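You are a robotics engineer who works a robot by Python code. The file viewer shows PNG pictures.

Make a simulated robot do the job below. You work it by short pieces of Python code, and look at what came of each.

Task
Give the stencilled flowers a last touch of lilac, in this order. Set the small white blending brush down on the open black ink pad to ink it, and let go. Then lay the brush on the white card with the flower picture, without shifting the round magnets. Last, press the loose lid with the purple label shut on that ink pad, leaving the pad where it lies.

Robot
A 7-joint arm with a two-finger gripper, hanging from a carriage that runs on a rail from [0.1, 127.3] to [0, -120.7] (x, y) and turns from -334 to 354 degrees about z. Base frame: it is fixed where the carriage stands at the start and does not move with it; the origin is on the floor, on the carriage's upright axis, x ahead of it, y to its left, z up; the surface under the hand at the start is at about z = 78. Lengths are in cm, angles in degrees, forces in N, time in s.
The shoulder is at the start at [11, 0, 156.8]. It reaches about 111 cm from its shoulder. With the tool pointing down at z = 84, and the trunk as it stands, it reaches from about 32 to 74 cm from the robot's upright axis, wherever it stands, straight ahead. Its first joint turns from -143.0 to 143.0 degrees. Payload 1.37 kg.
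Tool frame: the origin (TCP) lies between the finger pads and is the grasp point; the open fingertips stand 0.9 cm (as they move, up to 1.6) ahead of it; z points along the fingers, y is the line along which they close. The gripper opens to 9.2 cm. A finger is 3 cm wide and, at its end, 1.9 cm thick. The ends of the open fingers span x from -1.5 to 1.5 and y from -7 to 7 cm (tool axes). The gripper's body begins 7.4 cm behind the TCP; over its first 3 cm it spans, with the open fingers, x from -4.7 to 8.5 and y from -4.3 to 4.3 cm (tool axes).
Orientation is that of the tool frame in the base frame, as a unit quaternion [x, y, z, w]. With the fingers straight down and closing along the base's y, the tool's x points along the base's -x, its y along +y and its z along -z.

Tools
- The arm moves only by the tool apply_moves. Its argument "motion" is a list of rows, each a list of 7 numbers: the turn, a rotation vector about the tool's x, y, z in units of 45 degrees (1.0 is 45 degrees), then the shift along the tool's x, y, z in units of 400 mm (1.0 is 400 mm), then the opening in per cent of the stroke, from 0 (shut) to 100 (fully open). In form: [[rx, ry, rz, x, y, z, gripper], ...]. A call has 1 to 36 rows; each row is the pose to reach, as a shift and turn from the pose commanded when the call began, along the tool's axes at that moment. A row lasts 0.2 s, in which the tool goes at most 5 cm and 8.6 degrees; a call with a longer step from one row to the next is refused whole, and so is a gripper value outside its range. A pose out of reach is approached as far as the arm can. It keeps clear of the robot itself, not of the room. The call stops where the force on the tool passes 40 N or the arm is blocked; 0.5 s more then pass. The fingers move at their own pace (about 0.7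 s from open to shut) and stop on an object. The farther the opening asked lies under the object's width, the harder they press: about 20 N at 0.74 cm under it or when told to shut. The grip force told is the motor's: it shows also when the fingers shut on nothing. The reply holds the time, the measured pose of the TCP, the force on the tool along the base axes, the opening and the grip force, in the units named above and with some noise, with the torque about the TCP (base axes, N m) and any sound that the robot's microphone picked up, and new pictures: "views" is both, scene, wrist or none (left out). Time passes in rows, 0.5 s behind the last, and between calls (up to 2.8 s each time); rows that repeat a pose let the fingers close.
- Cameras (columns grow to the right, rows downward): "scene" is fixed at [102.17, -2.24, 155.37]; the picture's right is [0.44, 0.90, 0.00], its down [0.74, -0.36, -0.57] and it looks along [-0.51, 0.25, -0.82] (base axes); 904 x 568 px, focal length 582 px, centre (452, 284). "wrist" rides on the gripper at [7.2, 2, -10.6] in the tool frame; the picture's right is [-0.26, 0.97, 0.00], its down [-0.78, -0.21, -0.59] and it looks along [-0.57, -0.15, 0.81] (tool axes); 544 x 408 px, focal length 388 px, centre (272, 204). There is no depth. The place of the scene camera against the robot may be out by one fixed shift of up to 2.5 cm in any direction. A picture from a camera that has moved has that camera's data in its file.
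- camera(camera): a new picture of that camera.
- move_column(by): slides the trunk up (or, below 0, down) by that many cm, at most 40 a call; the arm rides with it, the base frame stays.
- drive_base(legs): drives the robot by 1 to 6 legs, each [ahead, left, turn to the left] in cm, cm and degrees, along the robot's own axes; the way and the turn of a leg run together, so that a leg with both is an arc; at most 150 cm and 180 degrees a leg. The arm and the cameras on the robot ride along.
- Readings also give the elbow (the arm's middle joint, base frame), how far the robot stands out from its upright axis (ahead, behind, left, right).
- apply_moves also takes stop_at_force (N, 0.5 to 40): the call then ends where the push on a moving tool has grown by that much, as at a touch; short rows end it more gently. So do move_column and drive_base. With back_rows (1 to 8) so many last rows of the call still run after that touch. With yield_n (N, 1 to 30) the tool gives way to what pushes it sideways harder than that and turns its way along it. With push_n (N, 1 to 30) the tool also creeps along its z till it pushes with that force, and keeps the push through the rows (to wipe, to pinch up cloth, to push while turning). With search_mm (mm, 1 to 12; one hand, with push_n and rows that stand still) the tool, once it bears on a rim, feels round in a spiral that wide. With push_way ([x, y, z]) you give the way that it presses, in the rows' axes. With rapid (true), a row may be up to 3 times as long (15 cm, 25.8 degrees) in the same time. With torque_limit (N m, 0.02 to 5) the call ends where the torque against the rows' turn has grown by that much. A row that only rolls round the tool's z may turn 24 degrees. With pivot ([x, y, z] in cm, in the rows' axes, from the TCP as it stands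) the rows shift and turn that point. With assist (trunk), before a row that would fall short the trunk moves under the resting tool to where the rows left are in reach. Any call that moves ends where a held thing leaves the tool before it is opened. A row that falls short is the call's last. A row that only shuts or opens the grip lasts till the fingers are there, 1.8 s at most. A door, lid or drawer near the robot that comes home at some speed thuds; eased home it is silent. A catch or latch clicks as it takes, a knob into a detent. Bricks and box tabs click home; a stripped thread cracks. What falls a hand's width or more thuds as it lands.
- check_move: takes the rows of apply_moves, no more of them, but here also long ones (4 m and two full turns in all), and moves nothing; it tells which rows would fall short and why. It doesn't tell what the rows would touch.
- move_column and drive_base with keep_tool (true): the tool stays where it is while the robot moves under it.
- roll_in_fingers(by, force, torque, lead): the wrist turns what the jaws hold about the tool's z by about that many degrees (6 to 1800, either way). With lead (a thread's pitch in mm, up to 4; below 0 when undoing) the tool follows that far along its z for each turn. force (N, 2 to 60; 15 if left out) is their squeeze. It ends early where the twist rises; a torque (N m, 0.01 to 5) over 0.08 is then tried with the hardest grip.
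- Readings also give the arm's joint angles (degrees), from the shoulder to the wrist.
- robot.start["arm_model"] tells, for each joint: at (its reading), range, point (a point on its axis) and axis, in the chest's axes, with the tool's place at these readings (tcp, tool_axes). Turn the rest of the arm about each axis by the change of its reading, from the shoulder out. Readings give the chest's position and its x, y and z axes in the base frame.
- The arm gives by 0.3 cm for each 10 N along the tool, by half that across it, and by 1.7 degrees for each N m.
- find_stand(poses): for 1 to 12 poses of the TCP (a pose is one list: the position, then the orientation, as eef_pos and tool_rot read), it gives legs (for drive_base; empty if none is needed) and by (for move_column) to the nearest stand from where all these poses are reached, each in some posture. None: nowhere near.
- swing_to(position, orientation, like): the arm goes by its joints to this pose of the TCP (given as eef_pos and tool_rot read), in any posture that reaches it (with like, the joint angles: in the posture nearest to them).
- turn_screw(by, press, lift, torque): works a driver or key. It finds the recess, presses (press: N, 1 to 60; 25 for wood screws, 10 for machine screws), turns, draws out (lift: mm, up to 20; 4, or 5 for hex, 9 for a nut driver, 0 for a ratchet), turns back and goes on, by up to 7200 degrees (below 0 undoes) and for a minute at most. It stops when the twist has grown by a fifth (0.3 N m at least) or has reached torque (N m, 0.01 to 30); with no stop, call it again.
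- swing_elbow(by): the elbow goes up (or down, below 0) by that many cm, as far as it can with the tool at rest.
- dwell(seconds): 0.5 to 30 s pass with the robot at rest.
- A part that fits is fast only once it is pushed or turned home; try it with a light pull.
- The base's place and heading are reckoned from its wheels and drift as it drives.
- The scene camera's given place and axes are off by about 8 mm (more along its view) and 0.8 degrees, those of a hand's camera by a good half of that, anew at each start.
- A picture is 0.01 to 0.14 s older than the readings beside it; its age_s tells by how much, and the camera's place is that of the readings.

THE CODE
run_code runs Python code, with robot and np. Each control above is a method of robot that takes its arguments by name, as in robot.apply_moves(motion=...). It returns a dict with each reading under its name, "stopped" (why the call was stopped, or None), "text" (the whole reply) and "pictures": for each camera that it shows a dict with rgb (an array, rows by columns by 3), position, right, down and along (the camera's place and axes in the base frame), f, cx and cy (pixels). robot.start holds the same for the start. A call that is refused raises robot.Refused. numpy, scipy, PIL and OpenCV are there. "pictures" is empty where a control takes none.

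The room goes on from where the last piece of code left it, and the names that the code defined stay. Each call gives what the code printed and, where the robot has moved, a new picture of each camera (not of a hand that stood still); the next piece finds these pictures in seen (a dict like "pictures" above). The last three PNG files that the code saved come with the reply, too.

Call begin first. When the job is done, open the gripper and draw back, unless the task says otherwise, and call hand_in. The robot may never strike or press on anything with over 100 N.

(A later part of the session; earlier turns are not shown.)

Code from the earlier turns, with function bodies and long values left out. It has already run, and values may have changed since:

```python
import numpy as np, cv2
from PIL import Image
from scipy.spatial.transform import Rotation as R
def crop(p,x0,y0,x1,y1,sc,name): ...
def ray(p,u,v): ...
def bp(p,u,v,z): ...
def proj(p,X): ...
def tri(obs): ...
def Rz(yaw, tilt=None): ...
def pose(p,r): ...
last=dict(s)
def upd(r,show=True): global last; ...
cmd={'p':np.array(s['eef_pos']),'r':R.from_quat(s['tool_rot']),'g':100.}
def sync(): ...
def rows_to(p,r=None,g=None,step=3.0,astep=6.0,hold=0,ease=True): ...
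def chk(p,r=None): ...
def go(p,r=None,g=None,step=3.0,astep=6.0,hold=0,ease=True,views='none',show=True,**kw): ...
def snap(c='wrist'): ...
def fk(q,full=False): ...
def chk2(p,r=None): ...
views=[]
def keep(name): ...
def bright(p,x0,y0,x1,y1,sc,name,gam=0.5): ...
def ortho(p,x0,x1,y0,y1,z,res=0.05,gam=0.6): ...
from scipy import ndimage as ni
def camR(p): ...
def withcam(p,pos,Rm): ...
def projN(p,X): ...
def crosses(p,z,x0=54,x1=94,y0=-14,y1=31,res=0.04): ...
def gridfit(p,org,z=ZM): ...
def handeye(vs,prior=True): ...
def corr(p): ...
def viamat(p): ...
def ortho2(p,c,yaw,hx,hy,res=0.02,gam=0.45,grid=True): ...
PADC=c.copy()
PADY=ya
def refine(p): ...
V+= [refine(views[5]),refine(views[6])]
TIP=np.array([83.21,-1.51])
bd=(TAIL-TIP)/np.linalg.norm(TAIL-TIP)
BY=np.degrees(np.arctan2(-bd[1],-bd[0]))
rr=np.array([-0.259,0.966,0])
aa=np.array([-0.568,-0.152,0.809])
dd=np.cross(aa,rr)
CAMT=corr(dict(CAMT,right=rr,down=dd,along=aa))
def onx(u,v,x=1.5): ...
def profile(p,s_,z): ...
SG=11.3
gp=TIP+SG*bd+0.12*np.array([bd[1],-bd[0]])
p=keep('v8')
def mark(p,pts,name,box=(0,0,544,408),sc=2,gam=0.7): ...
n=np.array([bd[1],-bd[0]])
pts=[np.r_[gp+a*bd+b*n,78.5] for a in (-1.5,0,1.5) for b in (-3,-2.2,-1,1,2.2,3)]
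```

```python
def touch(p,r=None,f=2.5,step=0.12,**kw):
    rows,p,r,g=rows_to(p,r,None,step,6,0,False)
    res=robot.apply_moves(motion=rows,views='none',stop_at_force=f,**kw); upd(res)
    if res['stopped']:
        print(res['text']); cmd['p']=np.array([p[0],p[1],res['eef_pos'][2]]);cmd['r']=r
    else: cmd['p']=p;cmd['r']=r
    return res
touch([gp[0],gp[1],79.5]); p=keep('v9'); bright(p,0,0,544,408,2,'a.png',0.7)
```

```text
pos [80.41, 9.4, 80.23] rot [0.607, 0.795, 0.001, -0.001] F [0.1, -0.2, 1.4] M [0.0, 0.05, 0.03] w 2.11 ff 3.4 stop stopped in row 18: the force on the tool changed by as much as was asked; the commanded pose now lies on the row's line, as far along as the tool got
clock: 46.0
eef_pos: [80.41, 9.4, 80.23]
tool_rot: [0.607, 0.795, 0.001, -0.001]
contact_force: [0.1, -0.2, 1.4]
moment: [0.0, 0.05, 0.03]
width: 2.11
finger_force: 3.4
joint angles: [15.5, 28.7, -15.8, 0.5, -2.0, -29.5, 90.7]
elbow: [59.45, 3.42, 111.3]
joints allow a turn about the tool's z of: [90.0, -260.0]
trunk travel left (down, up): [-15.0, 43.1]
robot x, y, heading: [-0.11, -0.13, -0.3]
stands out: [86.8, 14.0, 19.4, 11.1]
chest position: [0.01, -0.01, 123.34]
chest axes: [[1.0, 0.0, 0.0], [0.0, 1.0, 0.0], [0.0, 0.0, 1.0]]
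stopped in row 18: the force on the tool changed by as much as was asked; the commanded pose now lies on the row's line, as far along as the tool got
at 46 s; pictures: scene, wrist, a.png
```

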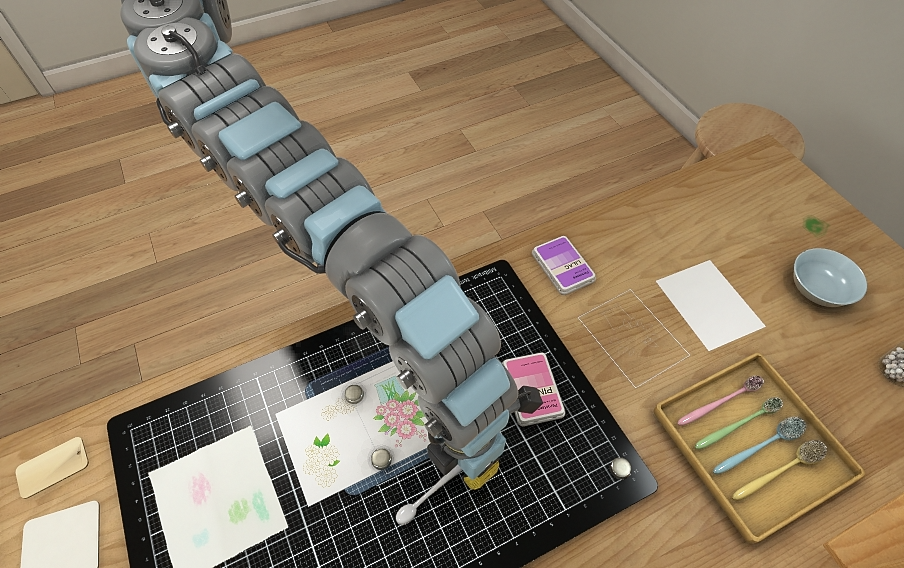

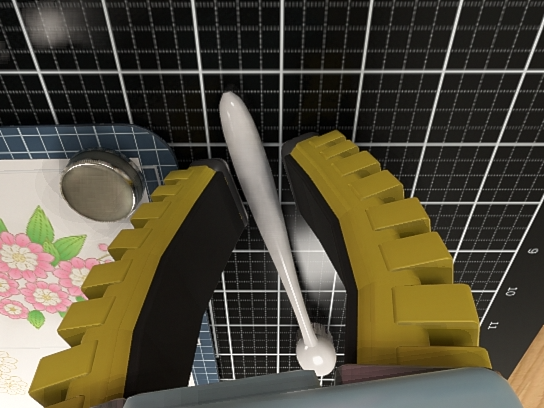

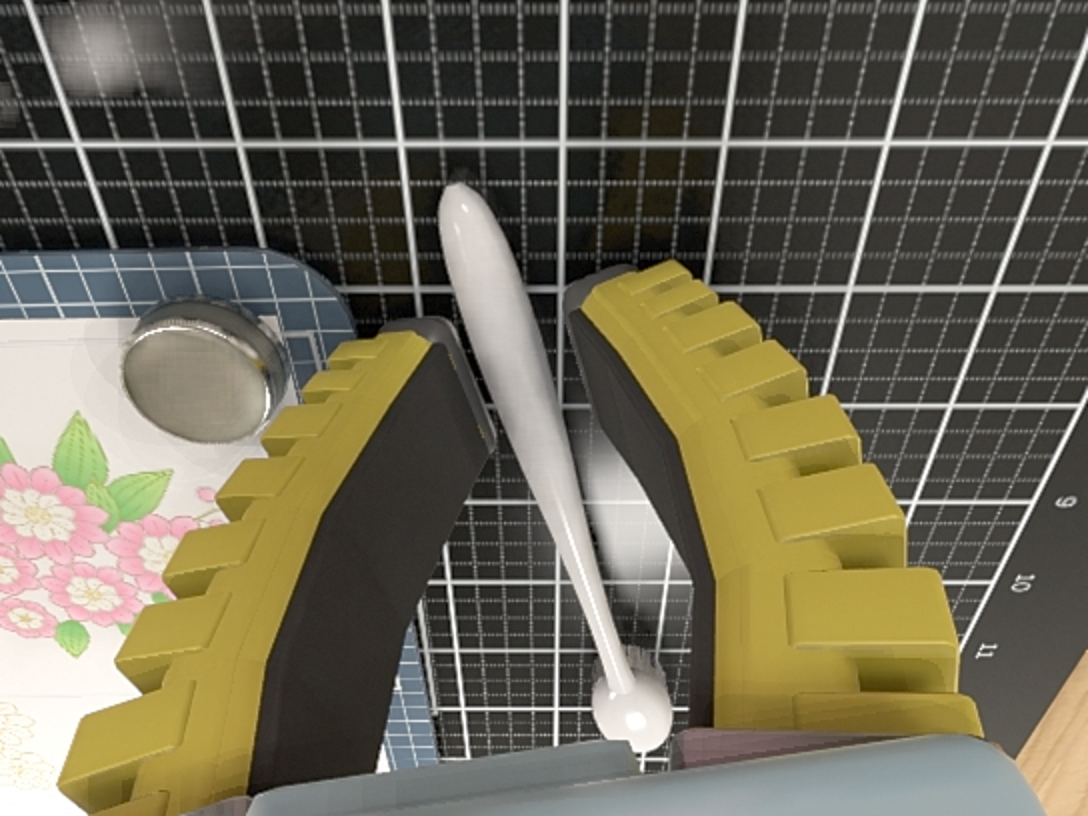

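```python
go(cmd['p']+[0,0,0.15],hold=1)
gp2=gp+0.2*n
go([gp2[0],gp2[1],80.38],g=16,hold=3)
touch([gp2[0],gp2[1],79.6],step=0.08); p=keep('v10'); bright(p,0,0,544,408,2,'a.png',0.7)
```

```text
pos [80.41, 9.28, 80.29] rot [0.608, 0.794, 0.002, 0.0] F [0.5, -0.4, 0.3] M [0.03, -0.02, -0.01] w 2.11 ff 2.9 stop None
pos [80.58, 9.59, 80.31] rot [0.607, 0.795, 0.002, 0.0] F [0.3, -0.5, -0.1] M [-0.01, 0.02, 0.03] w 1.69 ff 3.2 stop None
pos [80.6, 9.38, 80.08] rot [0.608, 0.794, 0.001, -0.001] F [-0.3, -0.6, 0.0] M [0.0, 0.0, 0.01] w 1.55 ff 3.0 stop stopped in row 5: the force on the tool changed by as much as was asked; the commanded pose now lies on the row's line, as far along as the tool got
clock: 48.9
eef_pos: [80.6, 9.38, 80.08]
tool_rot: [0.608, 0.794, 0.001, -0.001]
contact_force: [-0.3, -0.6, 0.0]
moment: [0.0, 0.0, 0.01]
width: 1.55
finger_force: 3.0
joint angles: [14.5, 28.6, -15.0, 0.5, -2.1, -29.5, 90.4]
elbow: [59.28, 3.44, 111.35]
joints allow a turn about the tool's z of: [90.0, -260.0]
trunk travel left (down, up): [-15.0, 43.1]
robot x, y, heading: [-0.11, -0.13, -0.3]
stands out: [86.9, 14.0, 19.4, 10.7]
chest position: [0.01, -0.01, 123.34]
chest axes: [[1.0, 0.0, 0.0], [0.0, 1.0, 0.0], [0.0, 0.0, 1.0]]
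stopped in row 5: the force on the tool changed by as much as was asked; the commanded pose now lies on the row's line, as far along as the tool got
at 49 s; pictures: scene, wrist, a.png
```

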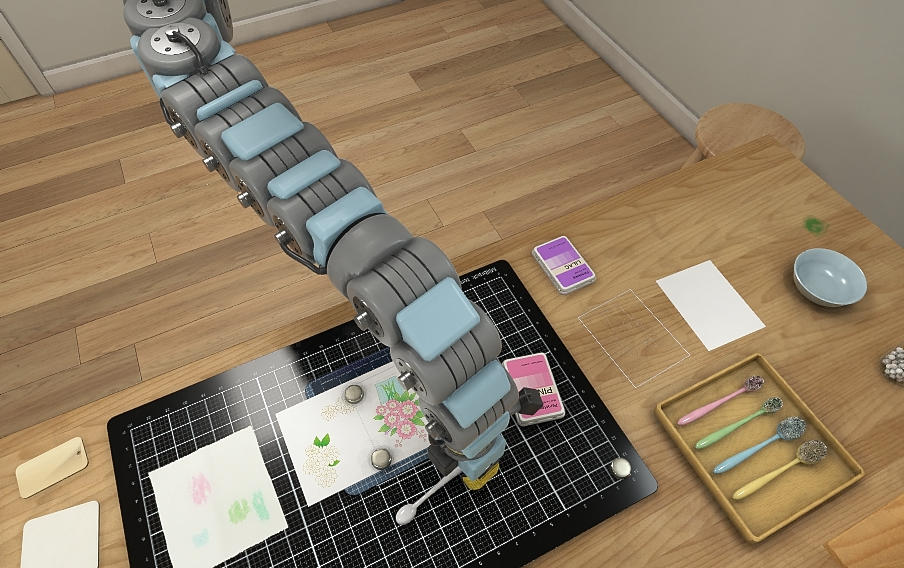

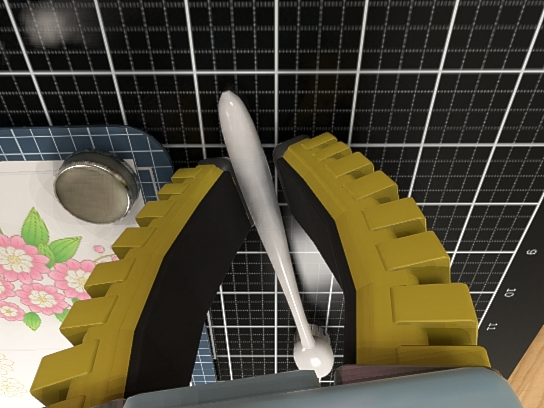

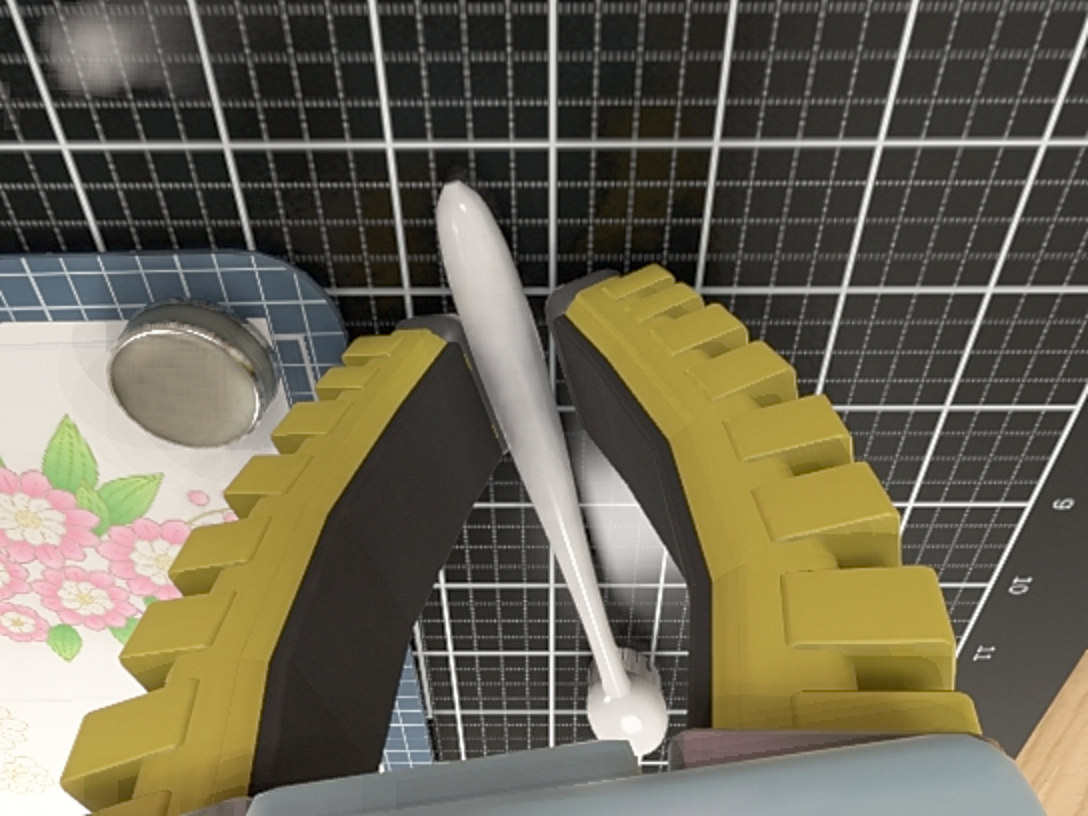

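```python
go(cmd['p']+[0,0,0.04],g=10,hold=2)
go(cmd['p'],g=5,hold=3); p=keep('v11'); bright(p,0,0,544,408,2,'a.png',0.7)
GRIPZ=last['eef_pos'][2]
go(cmd['p']+[0,0,2.5],step=0.6,hold=1); p=keep('v12'); bright(p,0,0,544,408,2,'b.png',0.7)
```

```text
pos [80.62, 9.39, 80.13] rot [0.608, 0.794, 0.0, 0.0] F [0.4, 0.1, 2.1] M [-0.01, 0.01, -0.02] w 0.8 ff 12.6 stop None
pos [80.62, 9.39, 80.13] rot [0.608, 0.794, 0.0, 0.0] F [-0.5, 1.2, 2.4] M [-0.03, 0.02, -0.03] w 0.8 ff 12.9 stop None
pos [80.6, 9.5, 82.66] rot [0.608, 0.794, 0.001, -0.001] F [0.0, -0.8, -0.9] M [0.0, 0.01, 0.0] w 0.75 ff 12.0 stop None
at 52 s; pictures: scene, wrist, a.png, b.png
```

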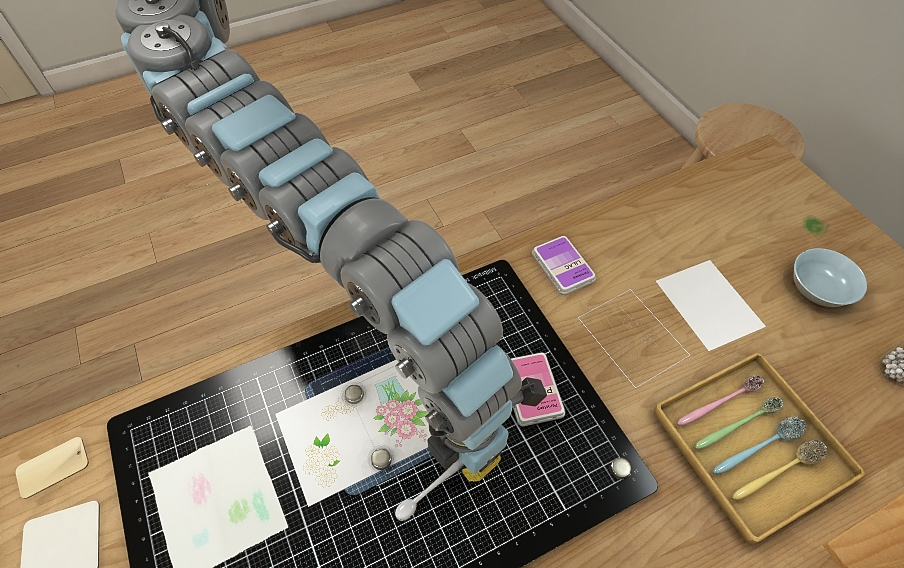

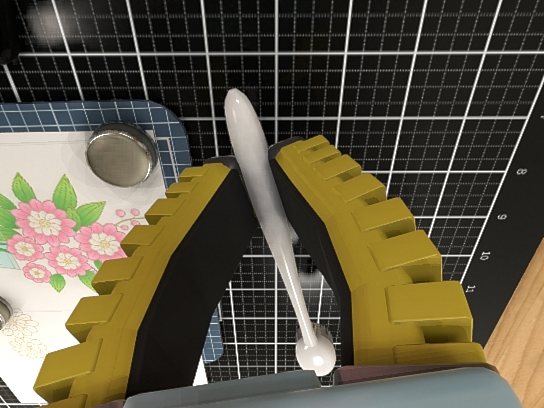

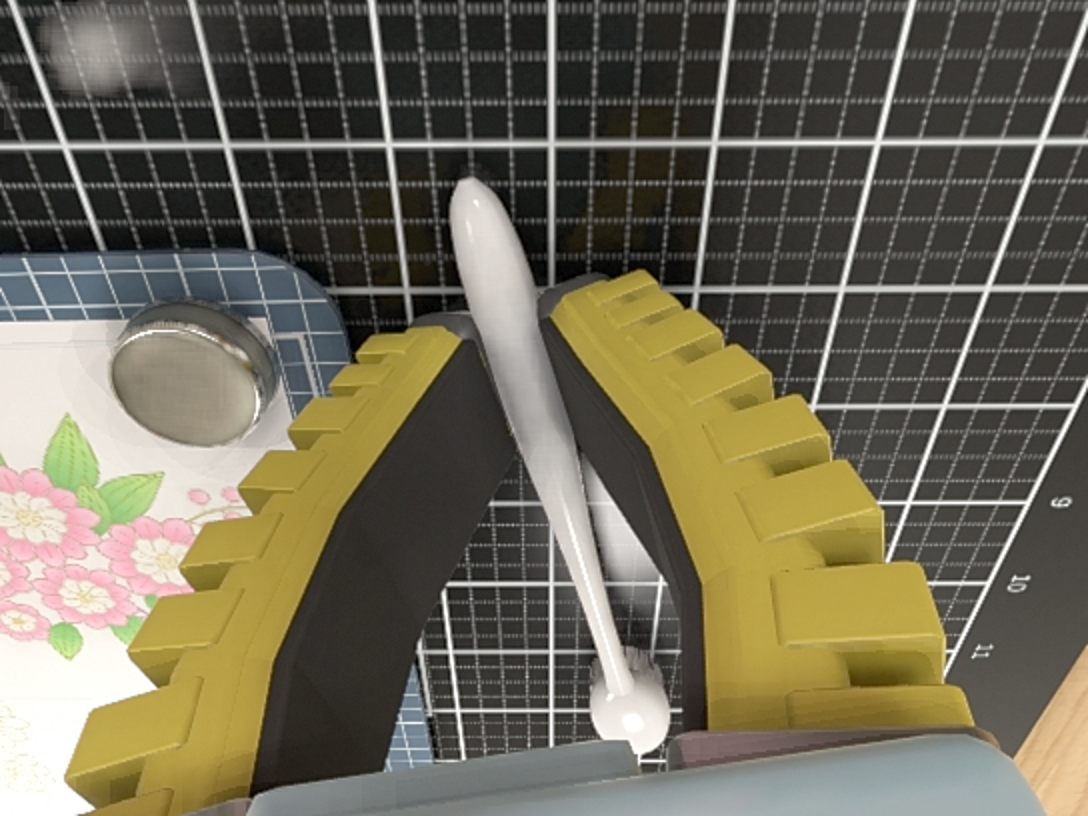

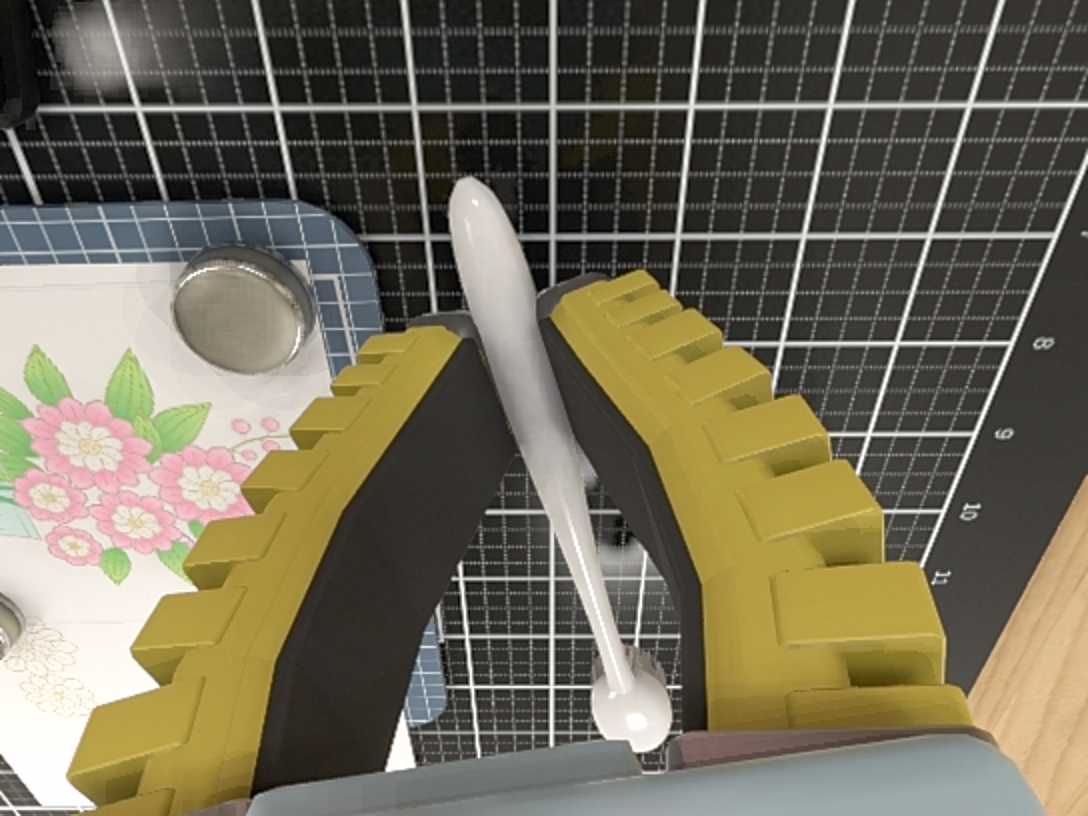

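```python
def onz(u,v,z):
    o,d=ray(CAMT,u,v);return o+d*(z-o[2])/d[2]
HEADT=onz(631/2,712/2,0.65);TAILT=onz(468/2,177/2,1.3);print(HEADT,TAILT)
r=upd(robot.move_column(by=3)); sync(); cmd['r']=Rz(BY)
go([75,12,85.7],Rz(-60),step=2,astep=4)
r=upd(robot.move_column(by=10,keep_tool=True)); print(r['text'])
pa=np.array([np.cos(np.radians(PADY)),np.sin(np.radians(PADY)),0])
headw=PADC+2.9*pa
TILT=3.0
Rp=Rz(PADY)*R.from_euler('y',TILT,degrees=True)
print('head dir z',Rp.apply([-1,0,0]))
```

```text
[-10.09  -0.13   0.65] [3.7  0.18 1.3 ]
pos [80.62, 9.57, 85.66] rot [0.608, 0.794, 0.001, -0.001] F [0.3, -0.2, -0.3] M [0.01, -0.03, 0.04] w 0.75 ff 11.9 stop None
pos [75.0, 11.9, 85.83] rot [0.5, 0.866, 0.0, 0.0] F [-0.5, 0.6, -0.1] M [0.03, -0.02, 0.0] w 0.75 ff 12.3 stop None
pos [74.99, 11.93, 85.81] rot [0.5, 0.866, -0.001, 0.0] F [0.5, -0.3, -1.1] M [-0.01, -0.02, 0.02] w 0.75 ff 12.2 stop None
clock: 57.3
eef_pos: [74.99, 11.93, 85.81]
tool_rot: [0.5, 0.866, -0.001, 0.0]
contact_force: [0.5, -0.3, -1.1]
moment: [-0.01, -0.02, 0.02]
width: 0.75
finger_force: 12.2
joint angles: [27.4, 27.7, -25.3, -2.6, -5.6, -25.1, 84.5]
elbow: [56.2, 3.63, 120.97]
trunk travel left (down, up): [-28.0, 30.1]
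robot x, y, heading: [-0.11, -0.13, -0.3]
stands out: [81.6, 14.0, 21.6, 14.8]
chest position: [0.1, -0.07, 136.23]
chest axes: [[1.0, 0.0, -0.0001], [0.0, 1.0, 0.0], [0.0001, 0.0, 1.0]]
head dir z [ 0.96 -0.26 -0.05]
at 57 s; pictures: scene, wrist
```

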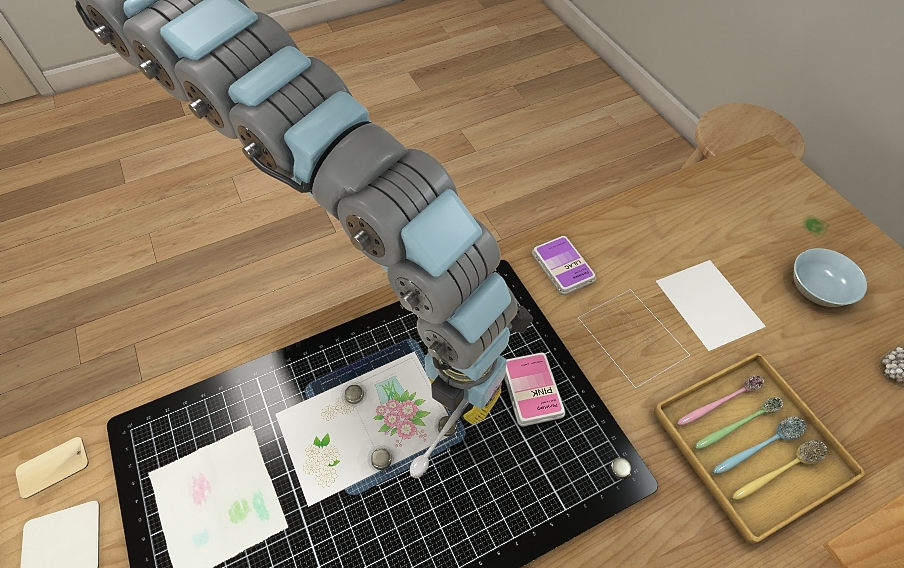

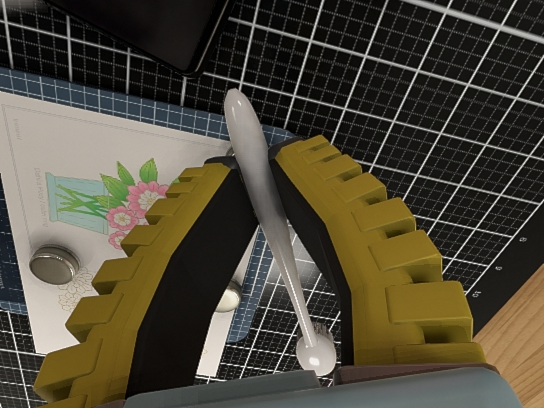

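```python
Rp=Rz(PADY+1.3)*R.from_euler('y',-3,degrees=True)
headw=PADC+2.85*pa; headw[2]=80.97
PP=headw-Rp.apply(HEADT);print(PP,Rp.apply([-1,0,0]))
chk(PP+[0,0,4.5],Rp)
go(PP+[0,0,4.5],Rp,step=2,astep=4)
go(PP+[0,0,1.5],Rp,step=1,hold=2)
p=keep('v13');print(last['text'])
pb=np.array([-pa[1],pa[0],0])
mark(corr(p),[PADC+a*pa+b*pb for a in (-4.35,0,4.35) for b in (-2.77,0,2.77)],'a.png',gam=0.5)
crop(snap('scene'),400,280,560,440,6,'b.png')
```

```text
[60.52 19.37 81.09] [ 0.97 -0.24  0.05]
every row is in reach
pos [60.51, 19.42, 85.65] rot [0.119, 0.993, -0.001, 0.026] F [-0.1, -0.7, -0.1] M [0.01, 0.02, -0.01] w 0.75 ff 11.7 stop None
pos [60.43, 19.44, 82.73] rot [0.119, 0.993, -0.002, 0.027] F [-0.2, 0.0, 0.1] M [0.0, 0.0, -0.03] w 0.75 ff 12.0 stop None
clock: 64.0
eef_pos: [60.43, 19.44, 82.73]
tool_rot: [0.119, 0.993, -0.002, 0.027]
contact_force: [-0.2, 0.0, 0.1]
mean force: [0.17, -0.05, -0.38]
moment: [0.0, 0.0, -0.03]
width: 0.75
finger_force: 12.0
joint angles: [9.4, 7.3, -35.4, 20.6, -68.7, -35.4, 11.7]
elbow: [36.45, 20.63, 107.11]
joints allow a turn about the tool's z of: [160.0, -180.0]
trunk travel left (down, up): [-25.2, 32.9]
robot x, y, heading: [-0.11, -0.13, -0.3]
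stands out: [65.1, 14.0, 27.6, 10.0]
chest position: [0.03, -0.12, 133.44]
chest axes: [[1.0, 0.0, 0.0], [0.0, 1.0, 0.0], [0.0, 0.0, 1.0]]
at 64 s; pictures: scene, wrist, a.png, b.png
```

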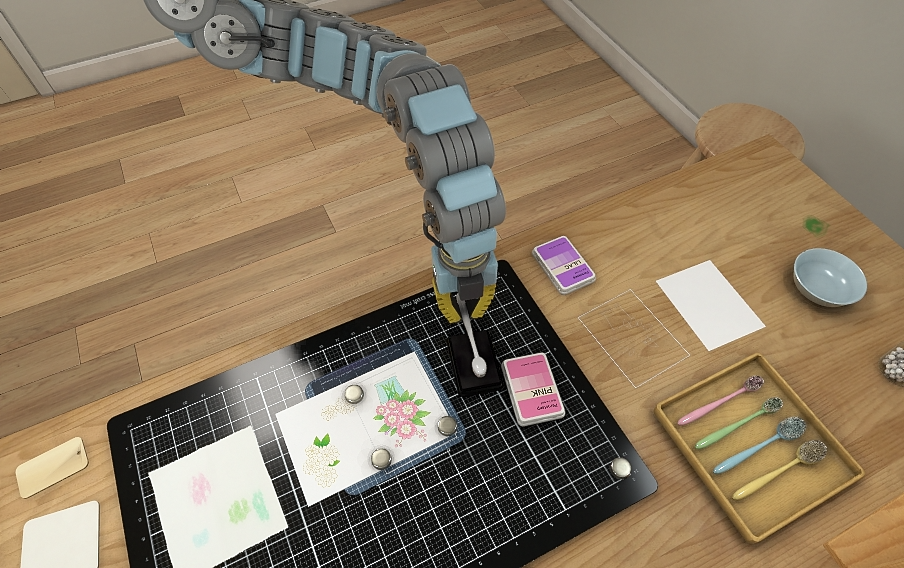

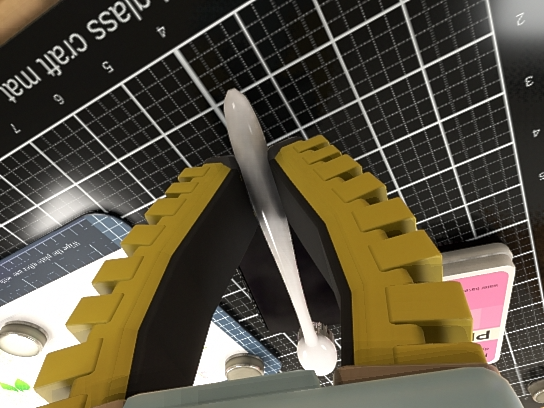

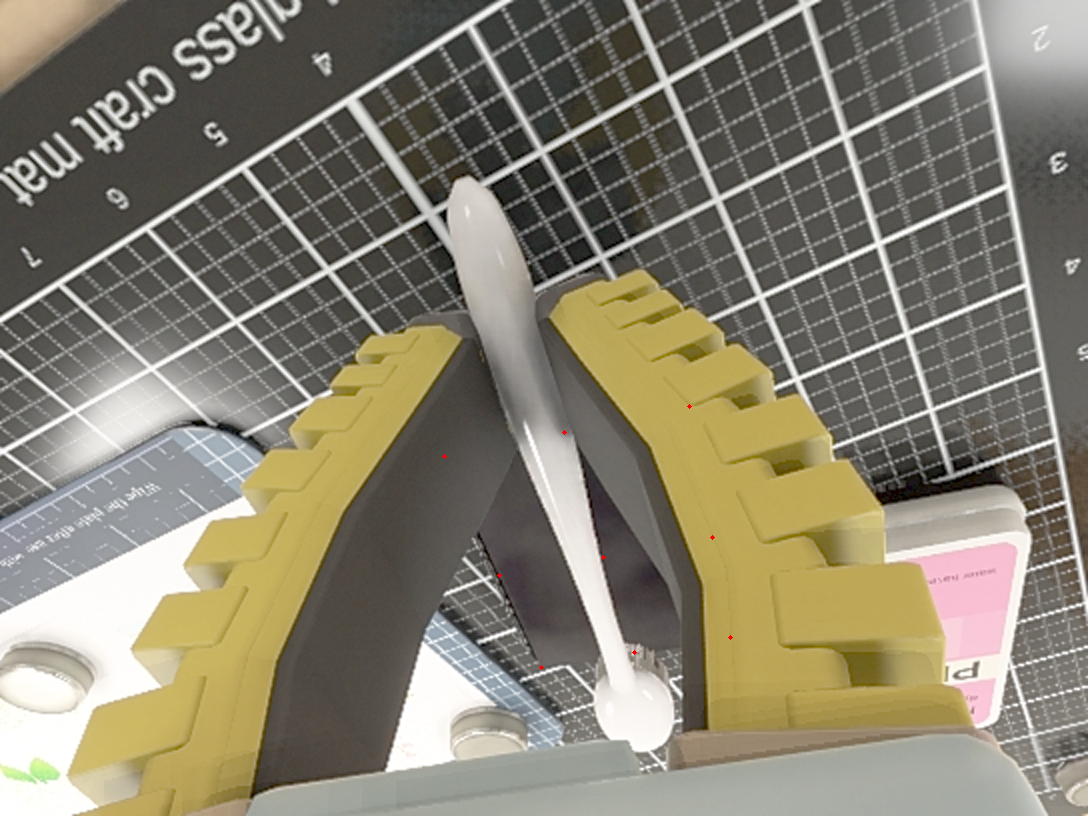

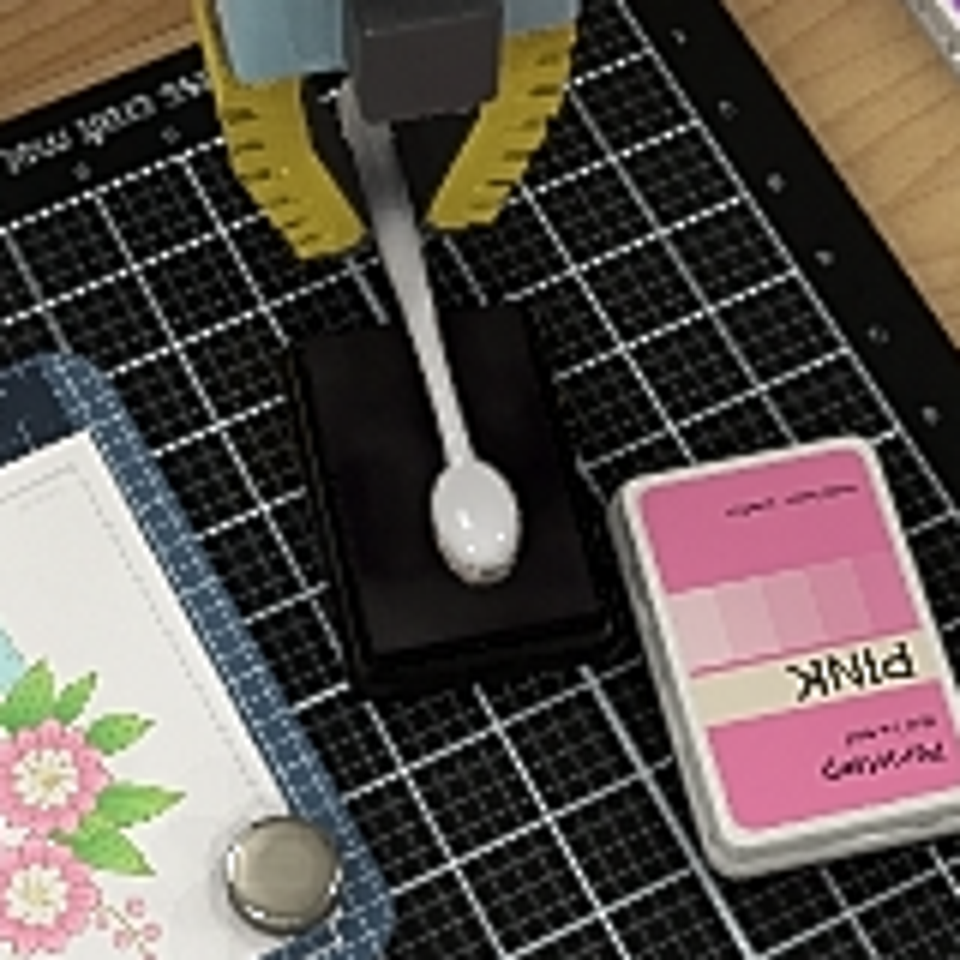

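```python
touch(PP+[0.05,0,-0.2],Rp,f=2.0,step=0.08)
p=keep('v14')
mark(corr(p),[PADC+a*pa+b*pb for a in (-4.35,0,4.35) for b in (-2.77,0,2.77)],'a.png',gam=0.5)
crop(snap('scene'),400,280,560,440,6,'b.png')
print(robot.dwell(seconds=1)['text'])
```

```text
pos [60.53, 19.23, 81.02] rot [0.119, 0.992, -0.003, 0.027] F [-0.5, -0.4, 1.2] M [0.01, -0.07, 0.01] w 0.79 ff 12.7 stop None
clock: 69.8
eef_pos: [60.53, 19.25, 81.01]
tool_rot: [0.119, 0.993, -0.002, 0.028]
contact_force: [-0.4, -0.1, 1.2]
mean force: [0.1, 0.23, 0.86]
moment: [-0.03, -0.03, 0.03]
width: 0.78
finger_force: 12.0
joint angles: [10.5, 6.9, -34.8, 20.1, -67.0, -34.7, 12.6]
elbow: [36.52, 19.93, 106.01]
trunk travel left (down, up): [-25.2, 32.9]
robot x, y, heading: [-0.11, -0.13, -0.3]
stands out: [65.1, 14.0, 27.3, 10.0]
chest position: [0.04, -0.12, 133.44]
chest axes: [[1.0, 0.0, 0.0001], [0.0, 1.0, 0.0], [-0.0001, 0.0, 1.0]]
at 70 s; pictures: scene, wrist, a.png, b.png
```

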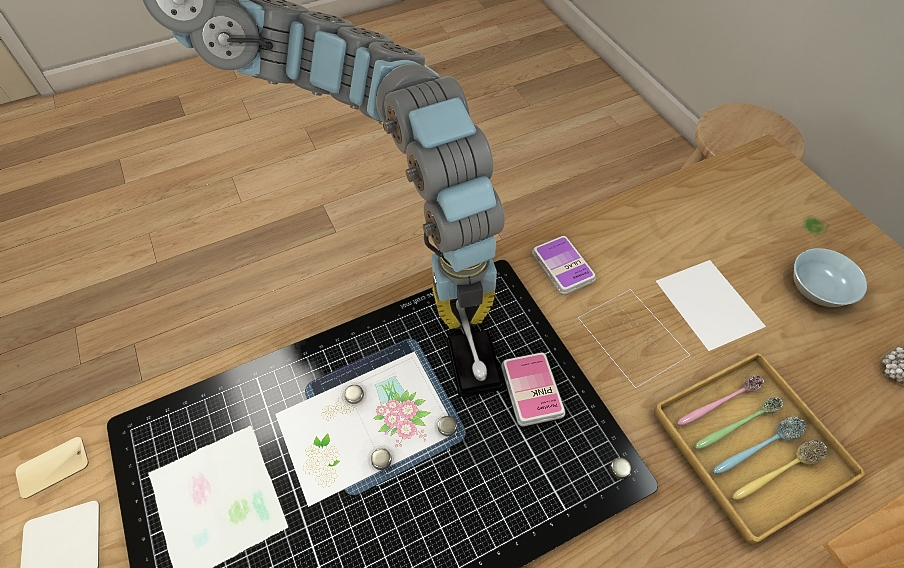

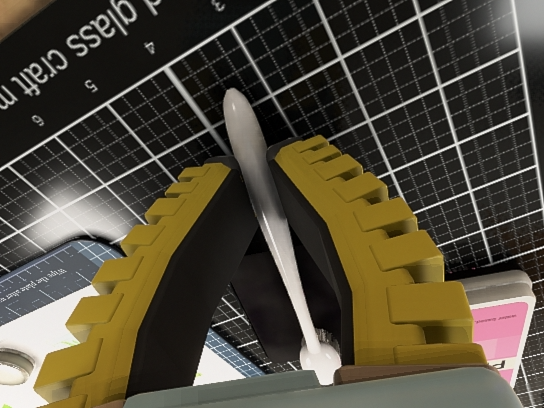

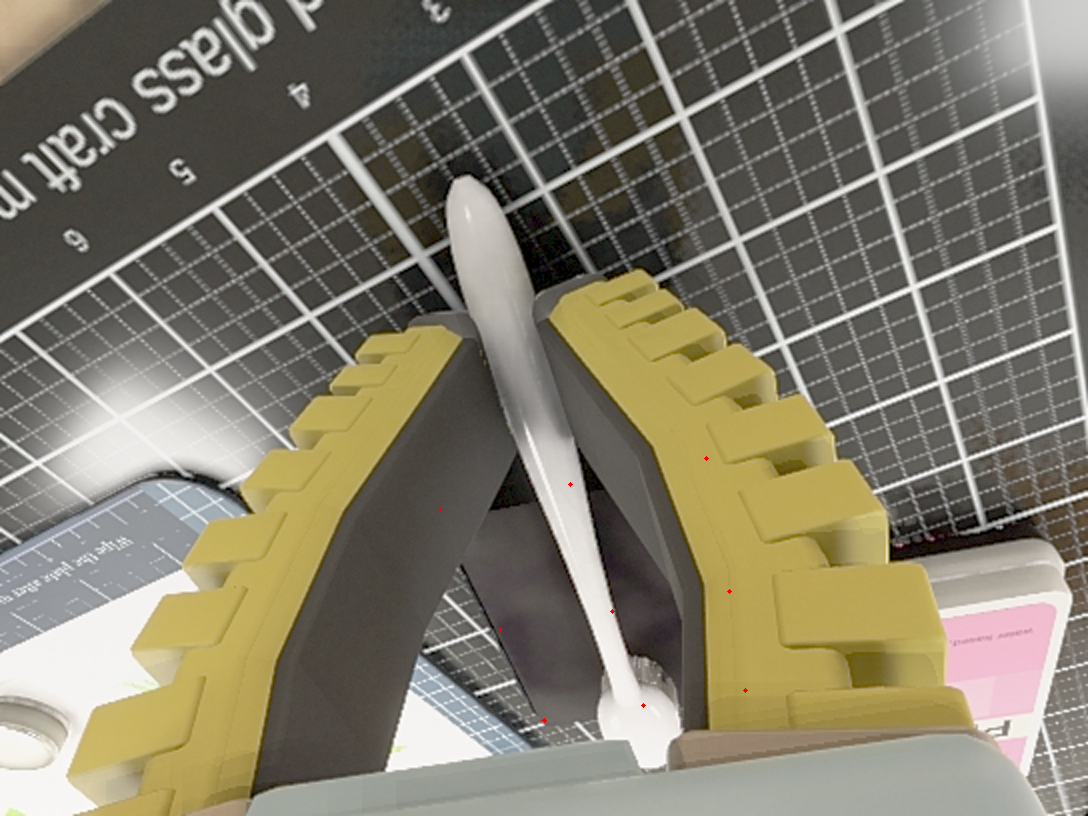

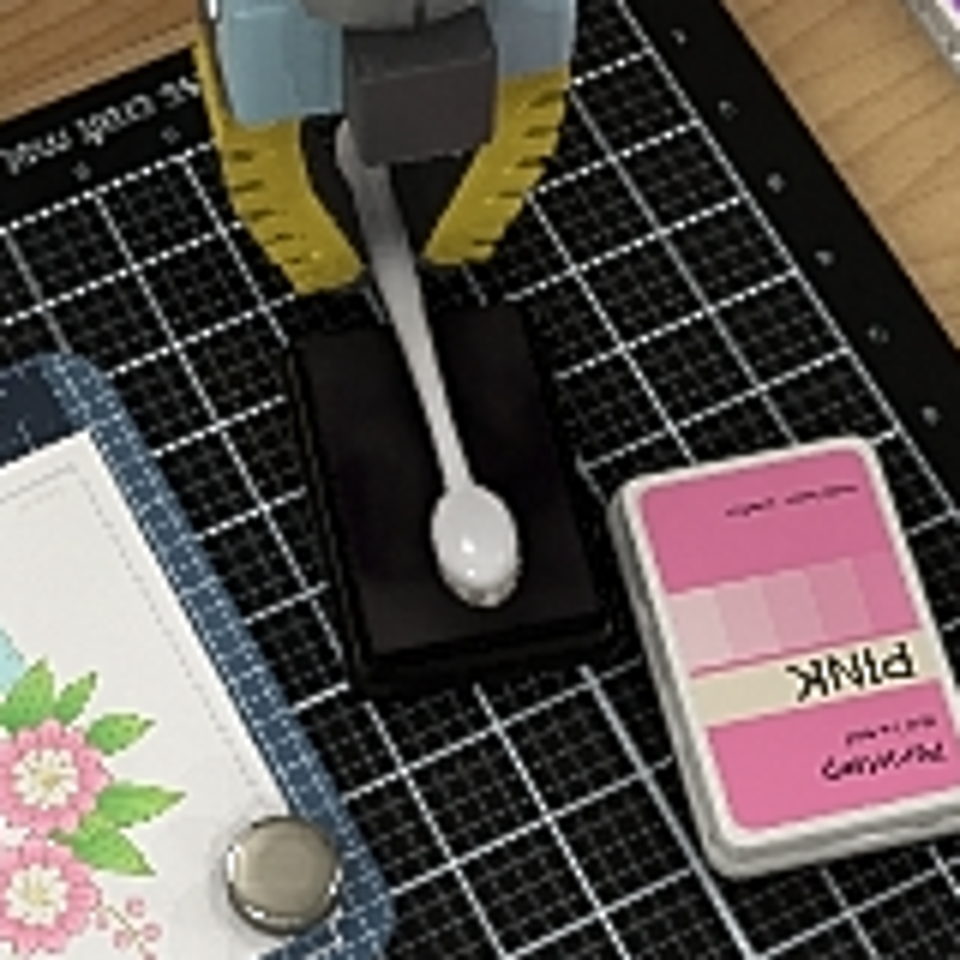

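```python
def grip(gs):
    r=robot.apply_moves(motion=[[0,0,0,0,0,0,float(g)] for g in gs],views='none');cmd['g']=float(gs[-1]);return upd(r)
grip([9,13,17,21,26,32,32])
robot.dwell(seconds=1)
p=keep('v15')
mark(corr(p),[PADC+a*pa+b*pb for a in (-4.35,0,4.35) for b in (-2.77,0,2.77)],'a.png',gam=0.5)
crop(snap('scene'),400,280,560,440,6,'b.png')
```

```text
pos [60.52, 19.25, 81.0] rot [0.119, 0.993, -0.003, 0.027] F [0.4, -0.2, 0.1] M [0.0, 0.05, -0.01] w 3.05 ff 2.9 stop None
at 73 s; pictures: scene, wrist, a.png, b.png
```

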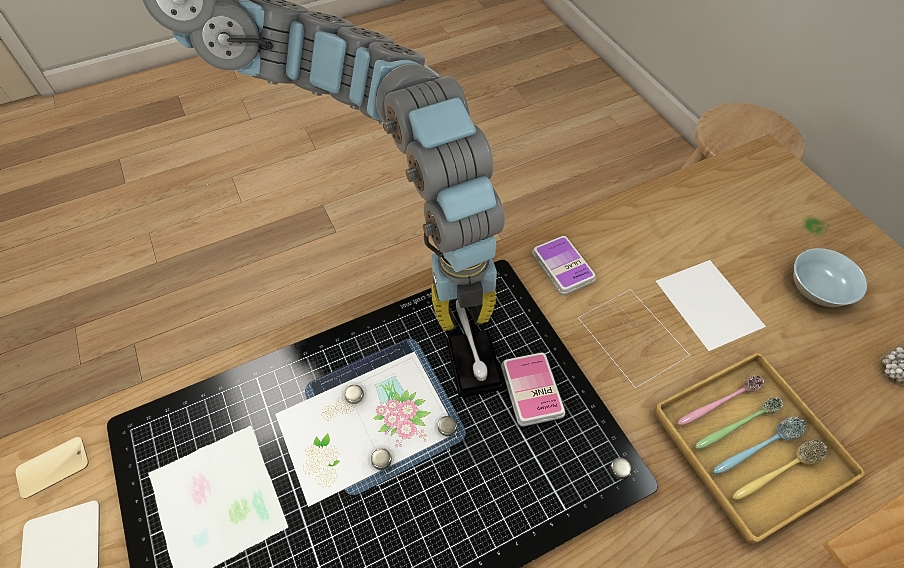

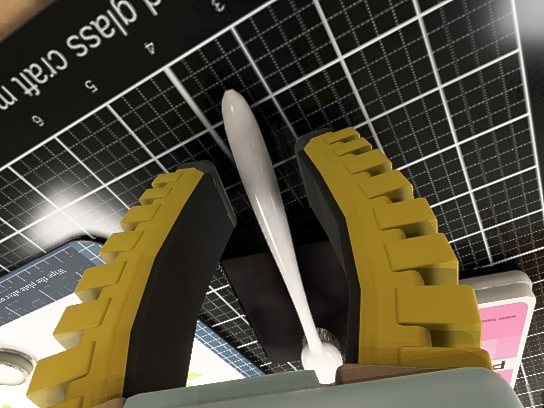

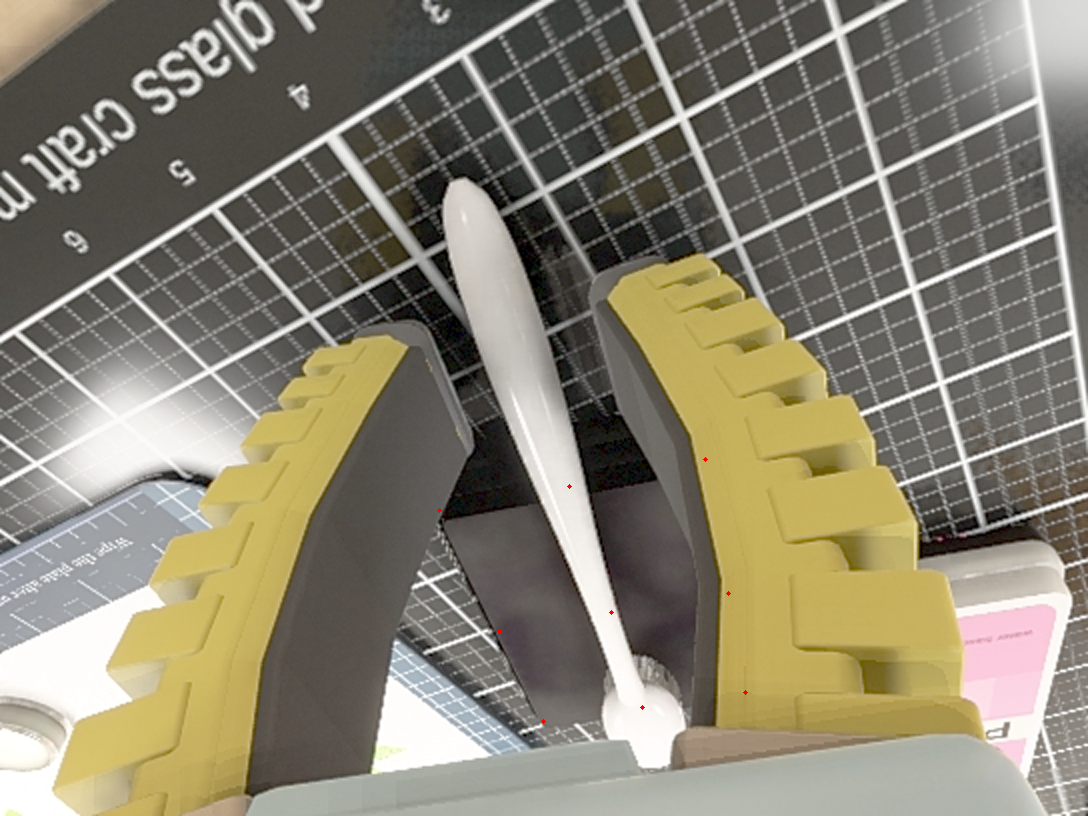

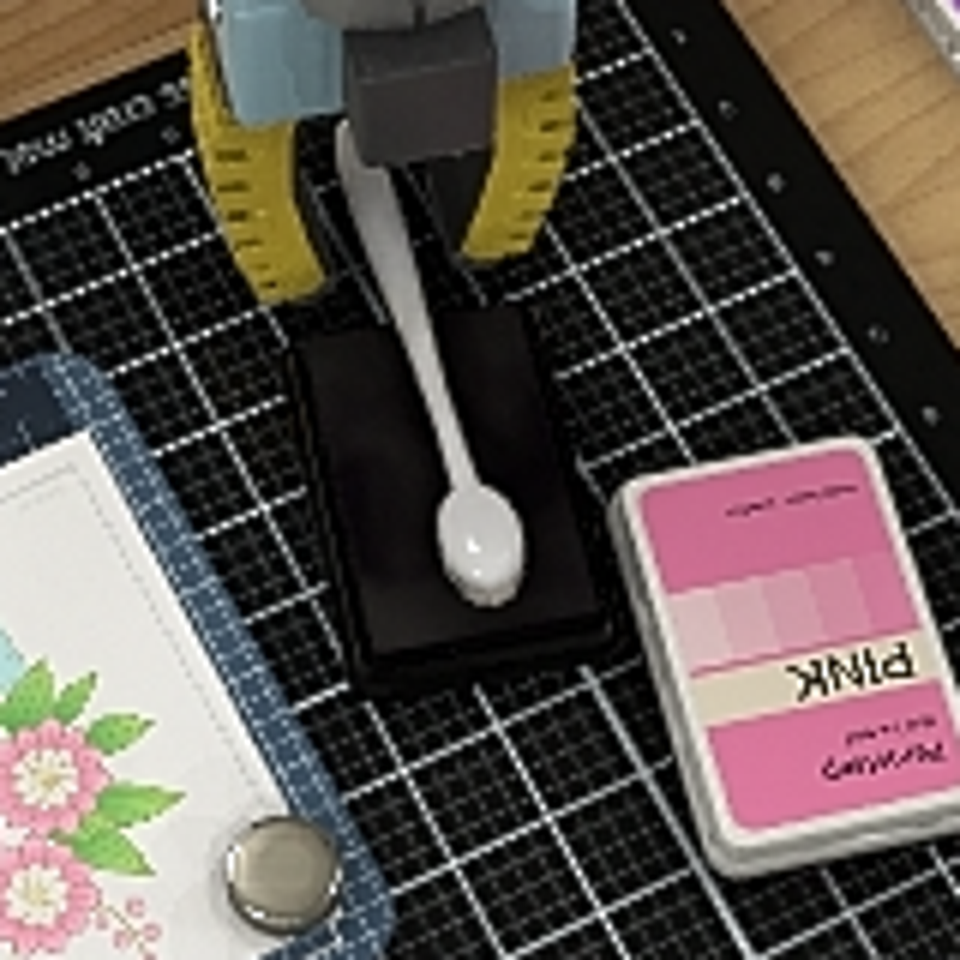

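```python
REL=cmd['p'].copy()
go(cmd['p']+[0,0,2],g=60,step=1)
r=upd(robot.move_column(by=9)); sync()
go([65,18,92],Rz(20),g=100,step=2,astep=5)
robot.dwell(seconds=3)
go([66,17,89],Rz(75),hold=2); p=keep('v16'); bright(p,0,0,544,408,2,'a.png',0.55)
go([66,11,86],Rz(75),hold=2); p=keep('v17'); bright(p,100,50,500,330,3,'b.png',0.55)
print(last['text'])
```

```text
pos [60.59, 19.36, 82.9] rot [0.119, 0.993, -0.002, 0.028] F [-0.3, 0.4, -0.1] M [-0.02, -0.02, -0.01] w 5.6 ff 1.6 stop None
pos [60.63, 19.32, 91.85] rot [0.119, 0.993, -0.003, 0.027] F [-0.5, -0.1, -0.5] M [0.01, 0.01, -0.01] w 5.6 ff 2.7 stop None
pos [64.92, 18.14, 92.04] rot [-0.175, 0.985, -0.001, -0.004] F [-0.1, -0.7, -0.5] M [-0.04, -0.01, 0.02] w 9.21 ff 0.0 stop None
pos [65.9, 16.93, 89.06] rot [-0.609, 0.793, 0.002, -0.001] F [0.1, 0.5, 0.5] M [-0.03, -0.03, -0.02] w 9.21 ff 0.1 stop None
pos [65.99, 10.97, 86.14] rot [-0.608, 0.794, 0.002, 0.0] F [0.8, 0.3, 1.0] M [0.05, -0.01, -0.03] w 9.21 ff 0.0 stop None
clock: 85.1
eef_pos: [65.99, 10.97, 86.14]
tool_rot: [-0.608, 0.794, 0.002, 0.0]
contact_force: [0.8, 0.3, 1.0]
mean force: [0.46, -0.24, -0.1]
moment: [0.05, -0.01, -0.03]
width: 9.21
finger_force: 0.0
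joint angles: [27.1, 9.4, -32.3, 15.8, -55.2, -34.9, -77.0]
elbow: [43.16, 11.95, 111.94]
joints allow a turn about the tool's z of: [250.0, -90.0]
trunk travel left (down, up): [-32.1, 26.0]
robot x, y, heading: [-0.11, -0.13, -0.3]
stands out: [73.1, 14.0, 19.2, 11.7]
chest position: [0.03, -0.12, 140.41]
chest axes: [[1.0, 0.0, 0.0], [0.0, 1.0, 0.0], [0.0, 0.0, 1.0]]
at 85 s; pictures: scene, wrist, a.png, b.png
```

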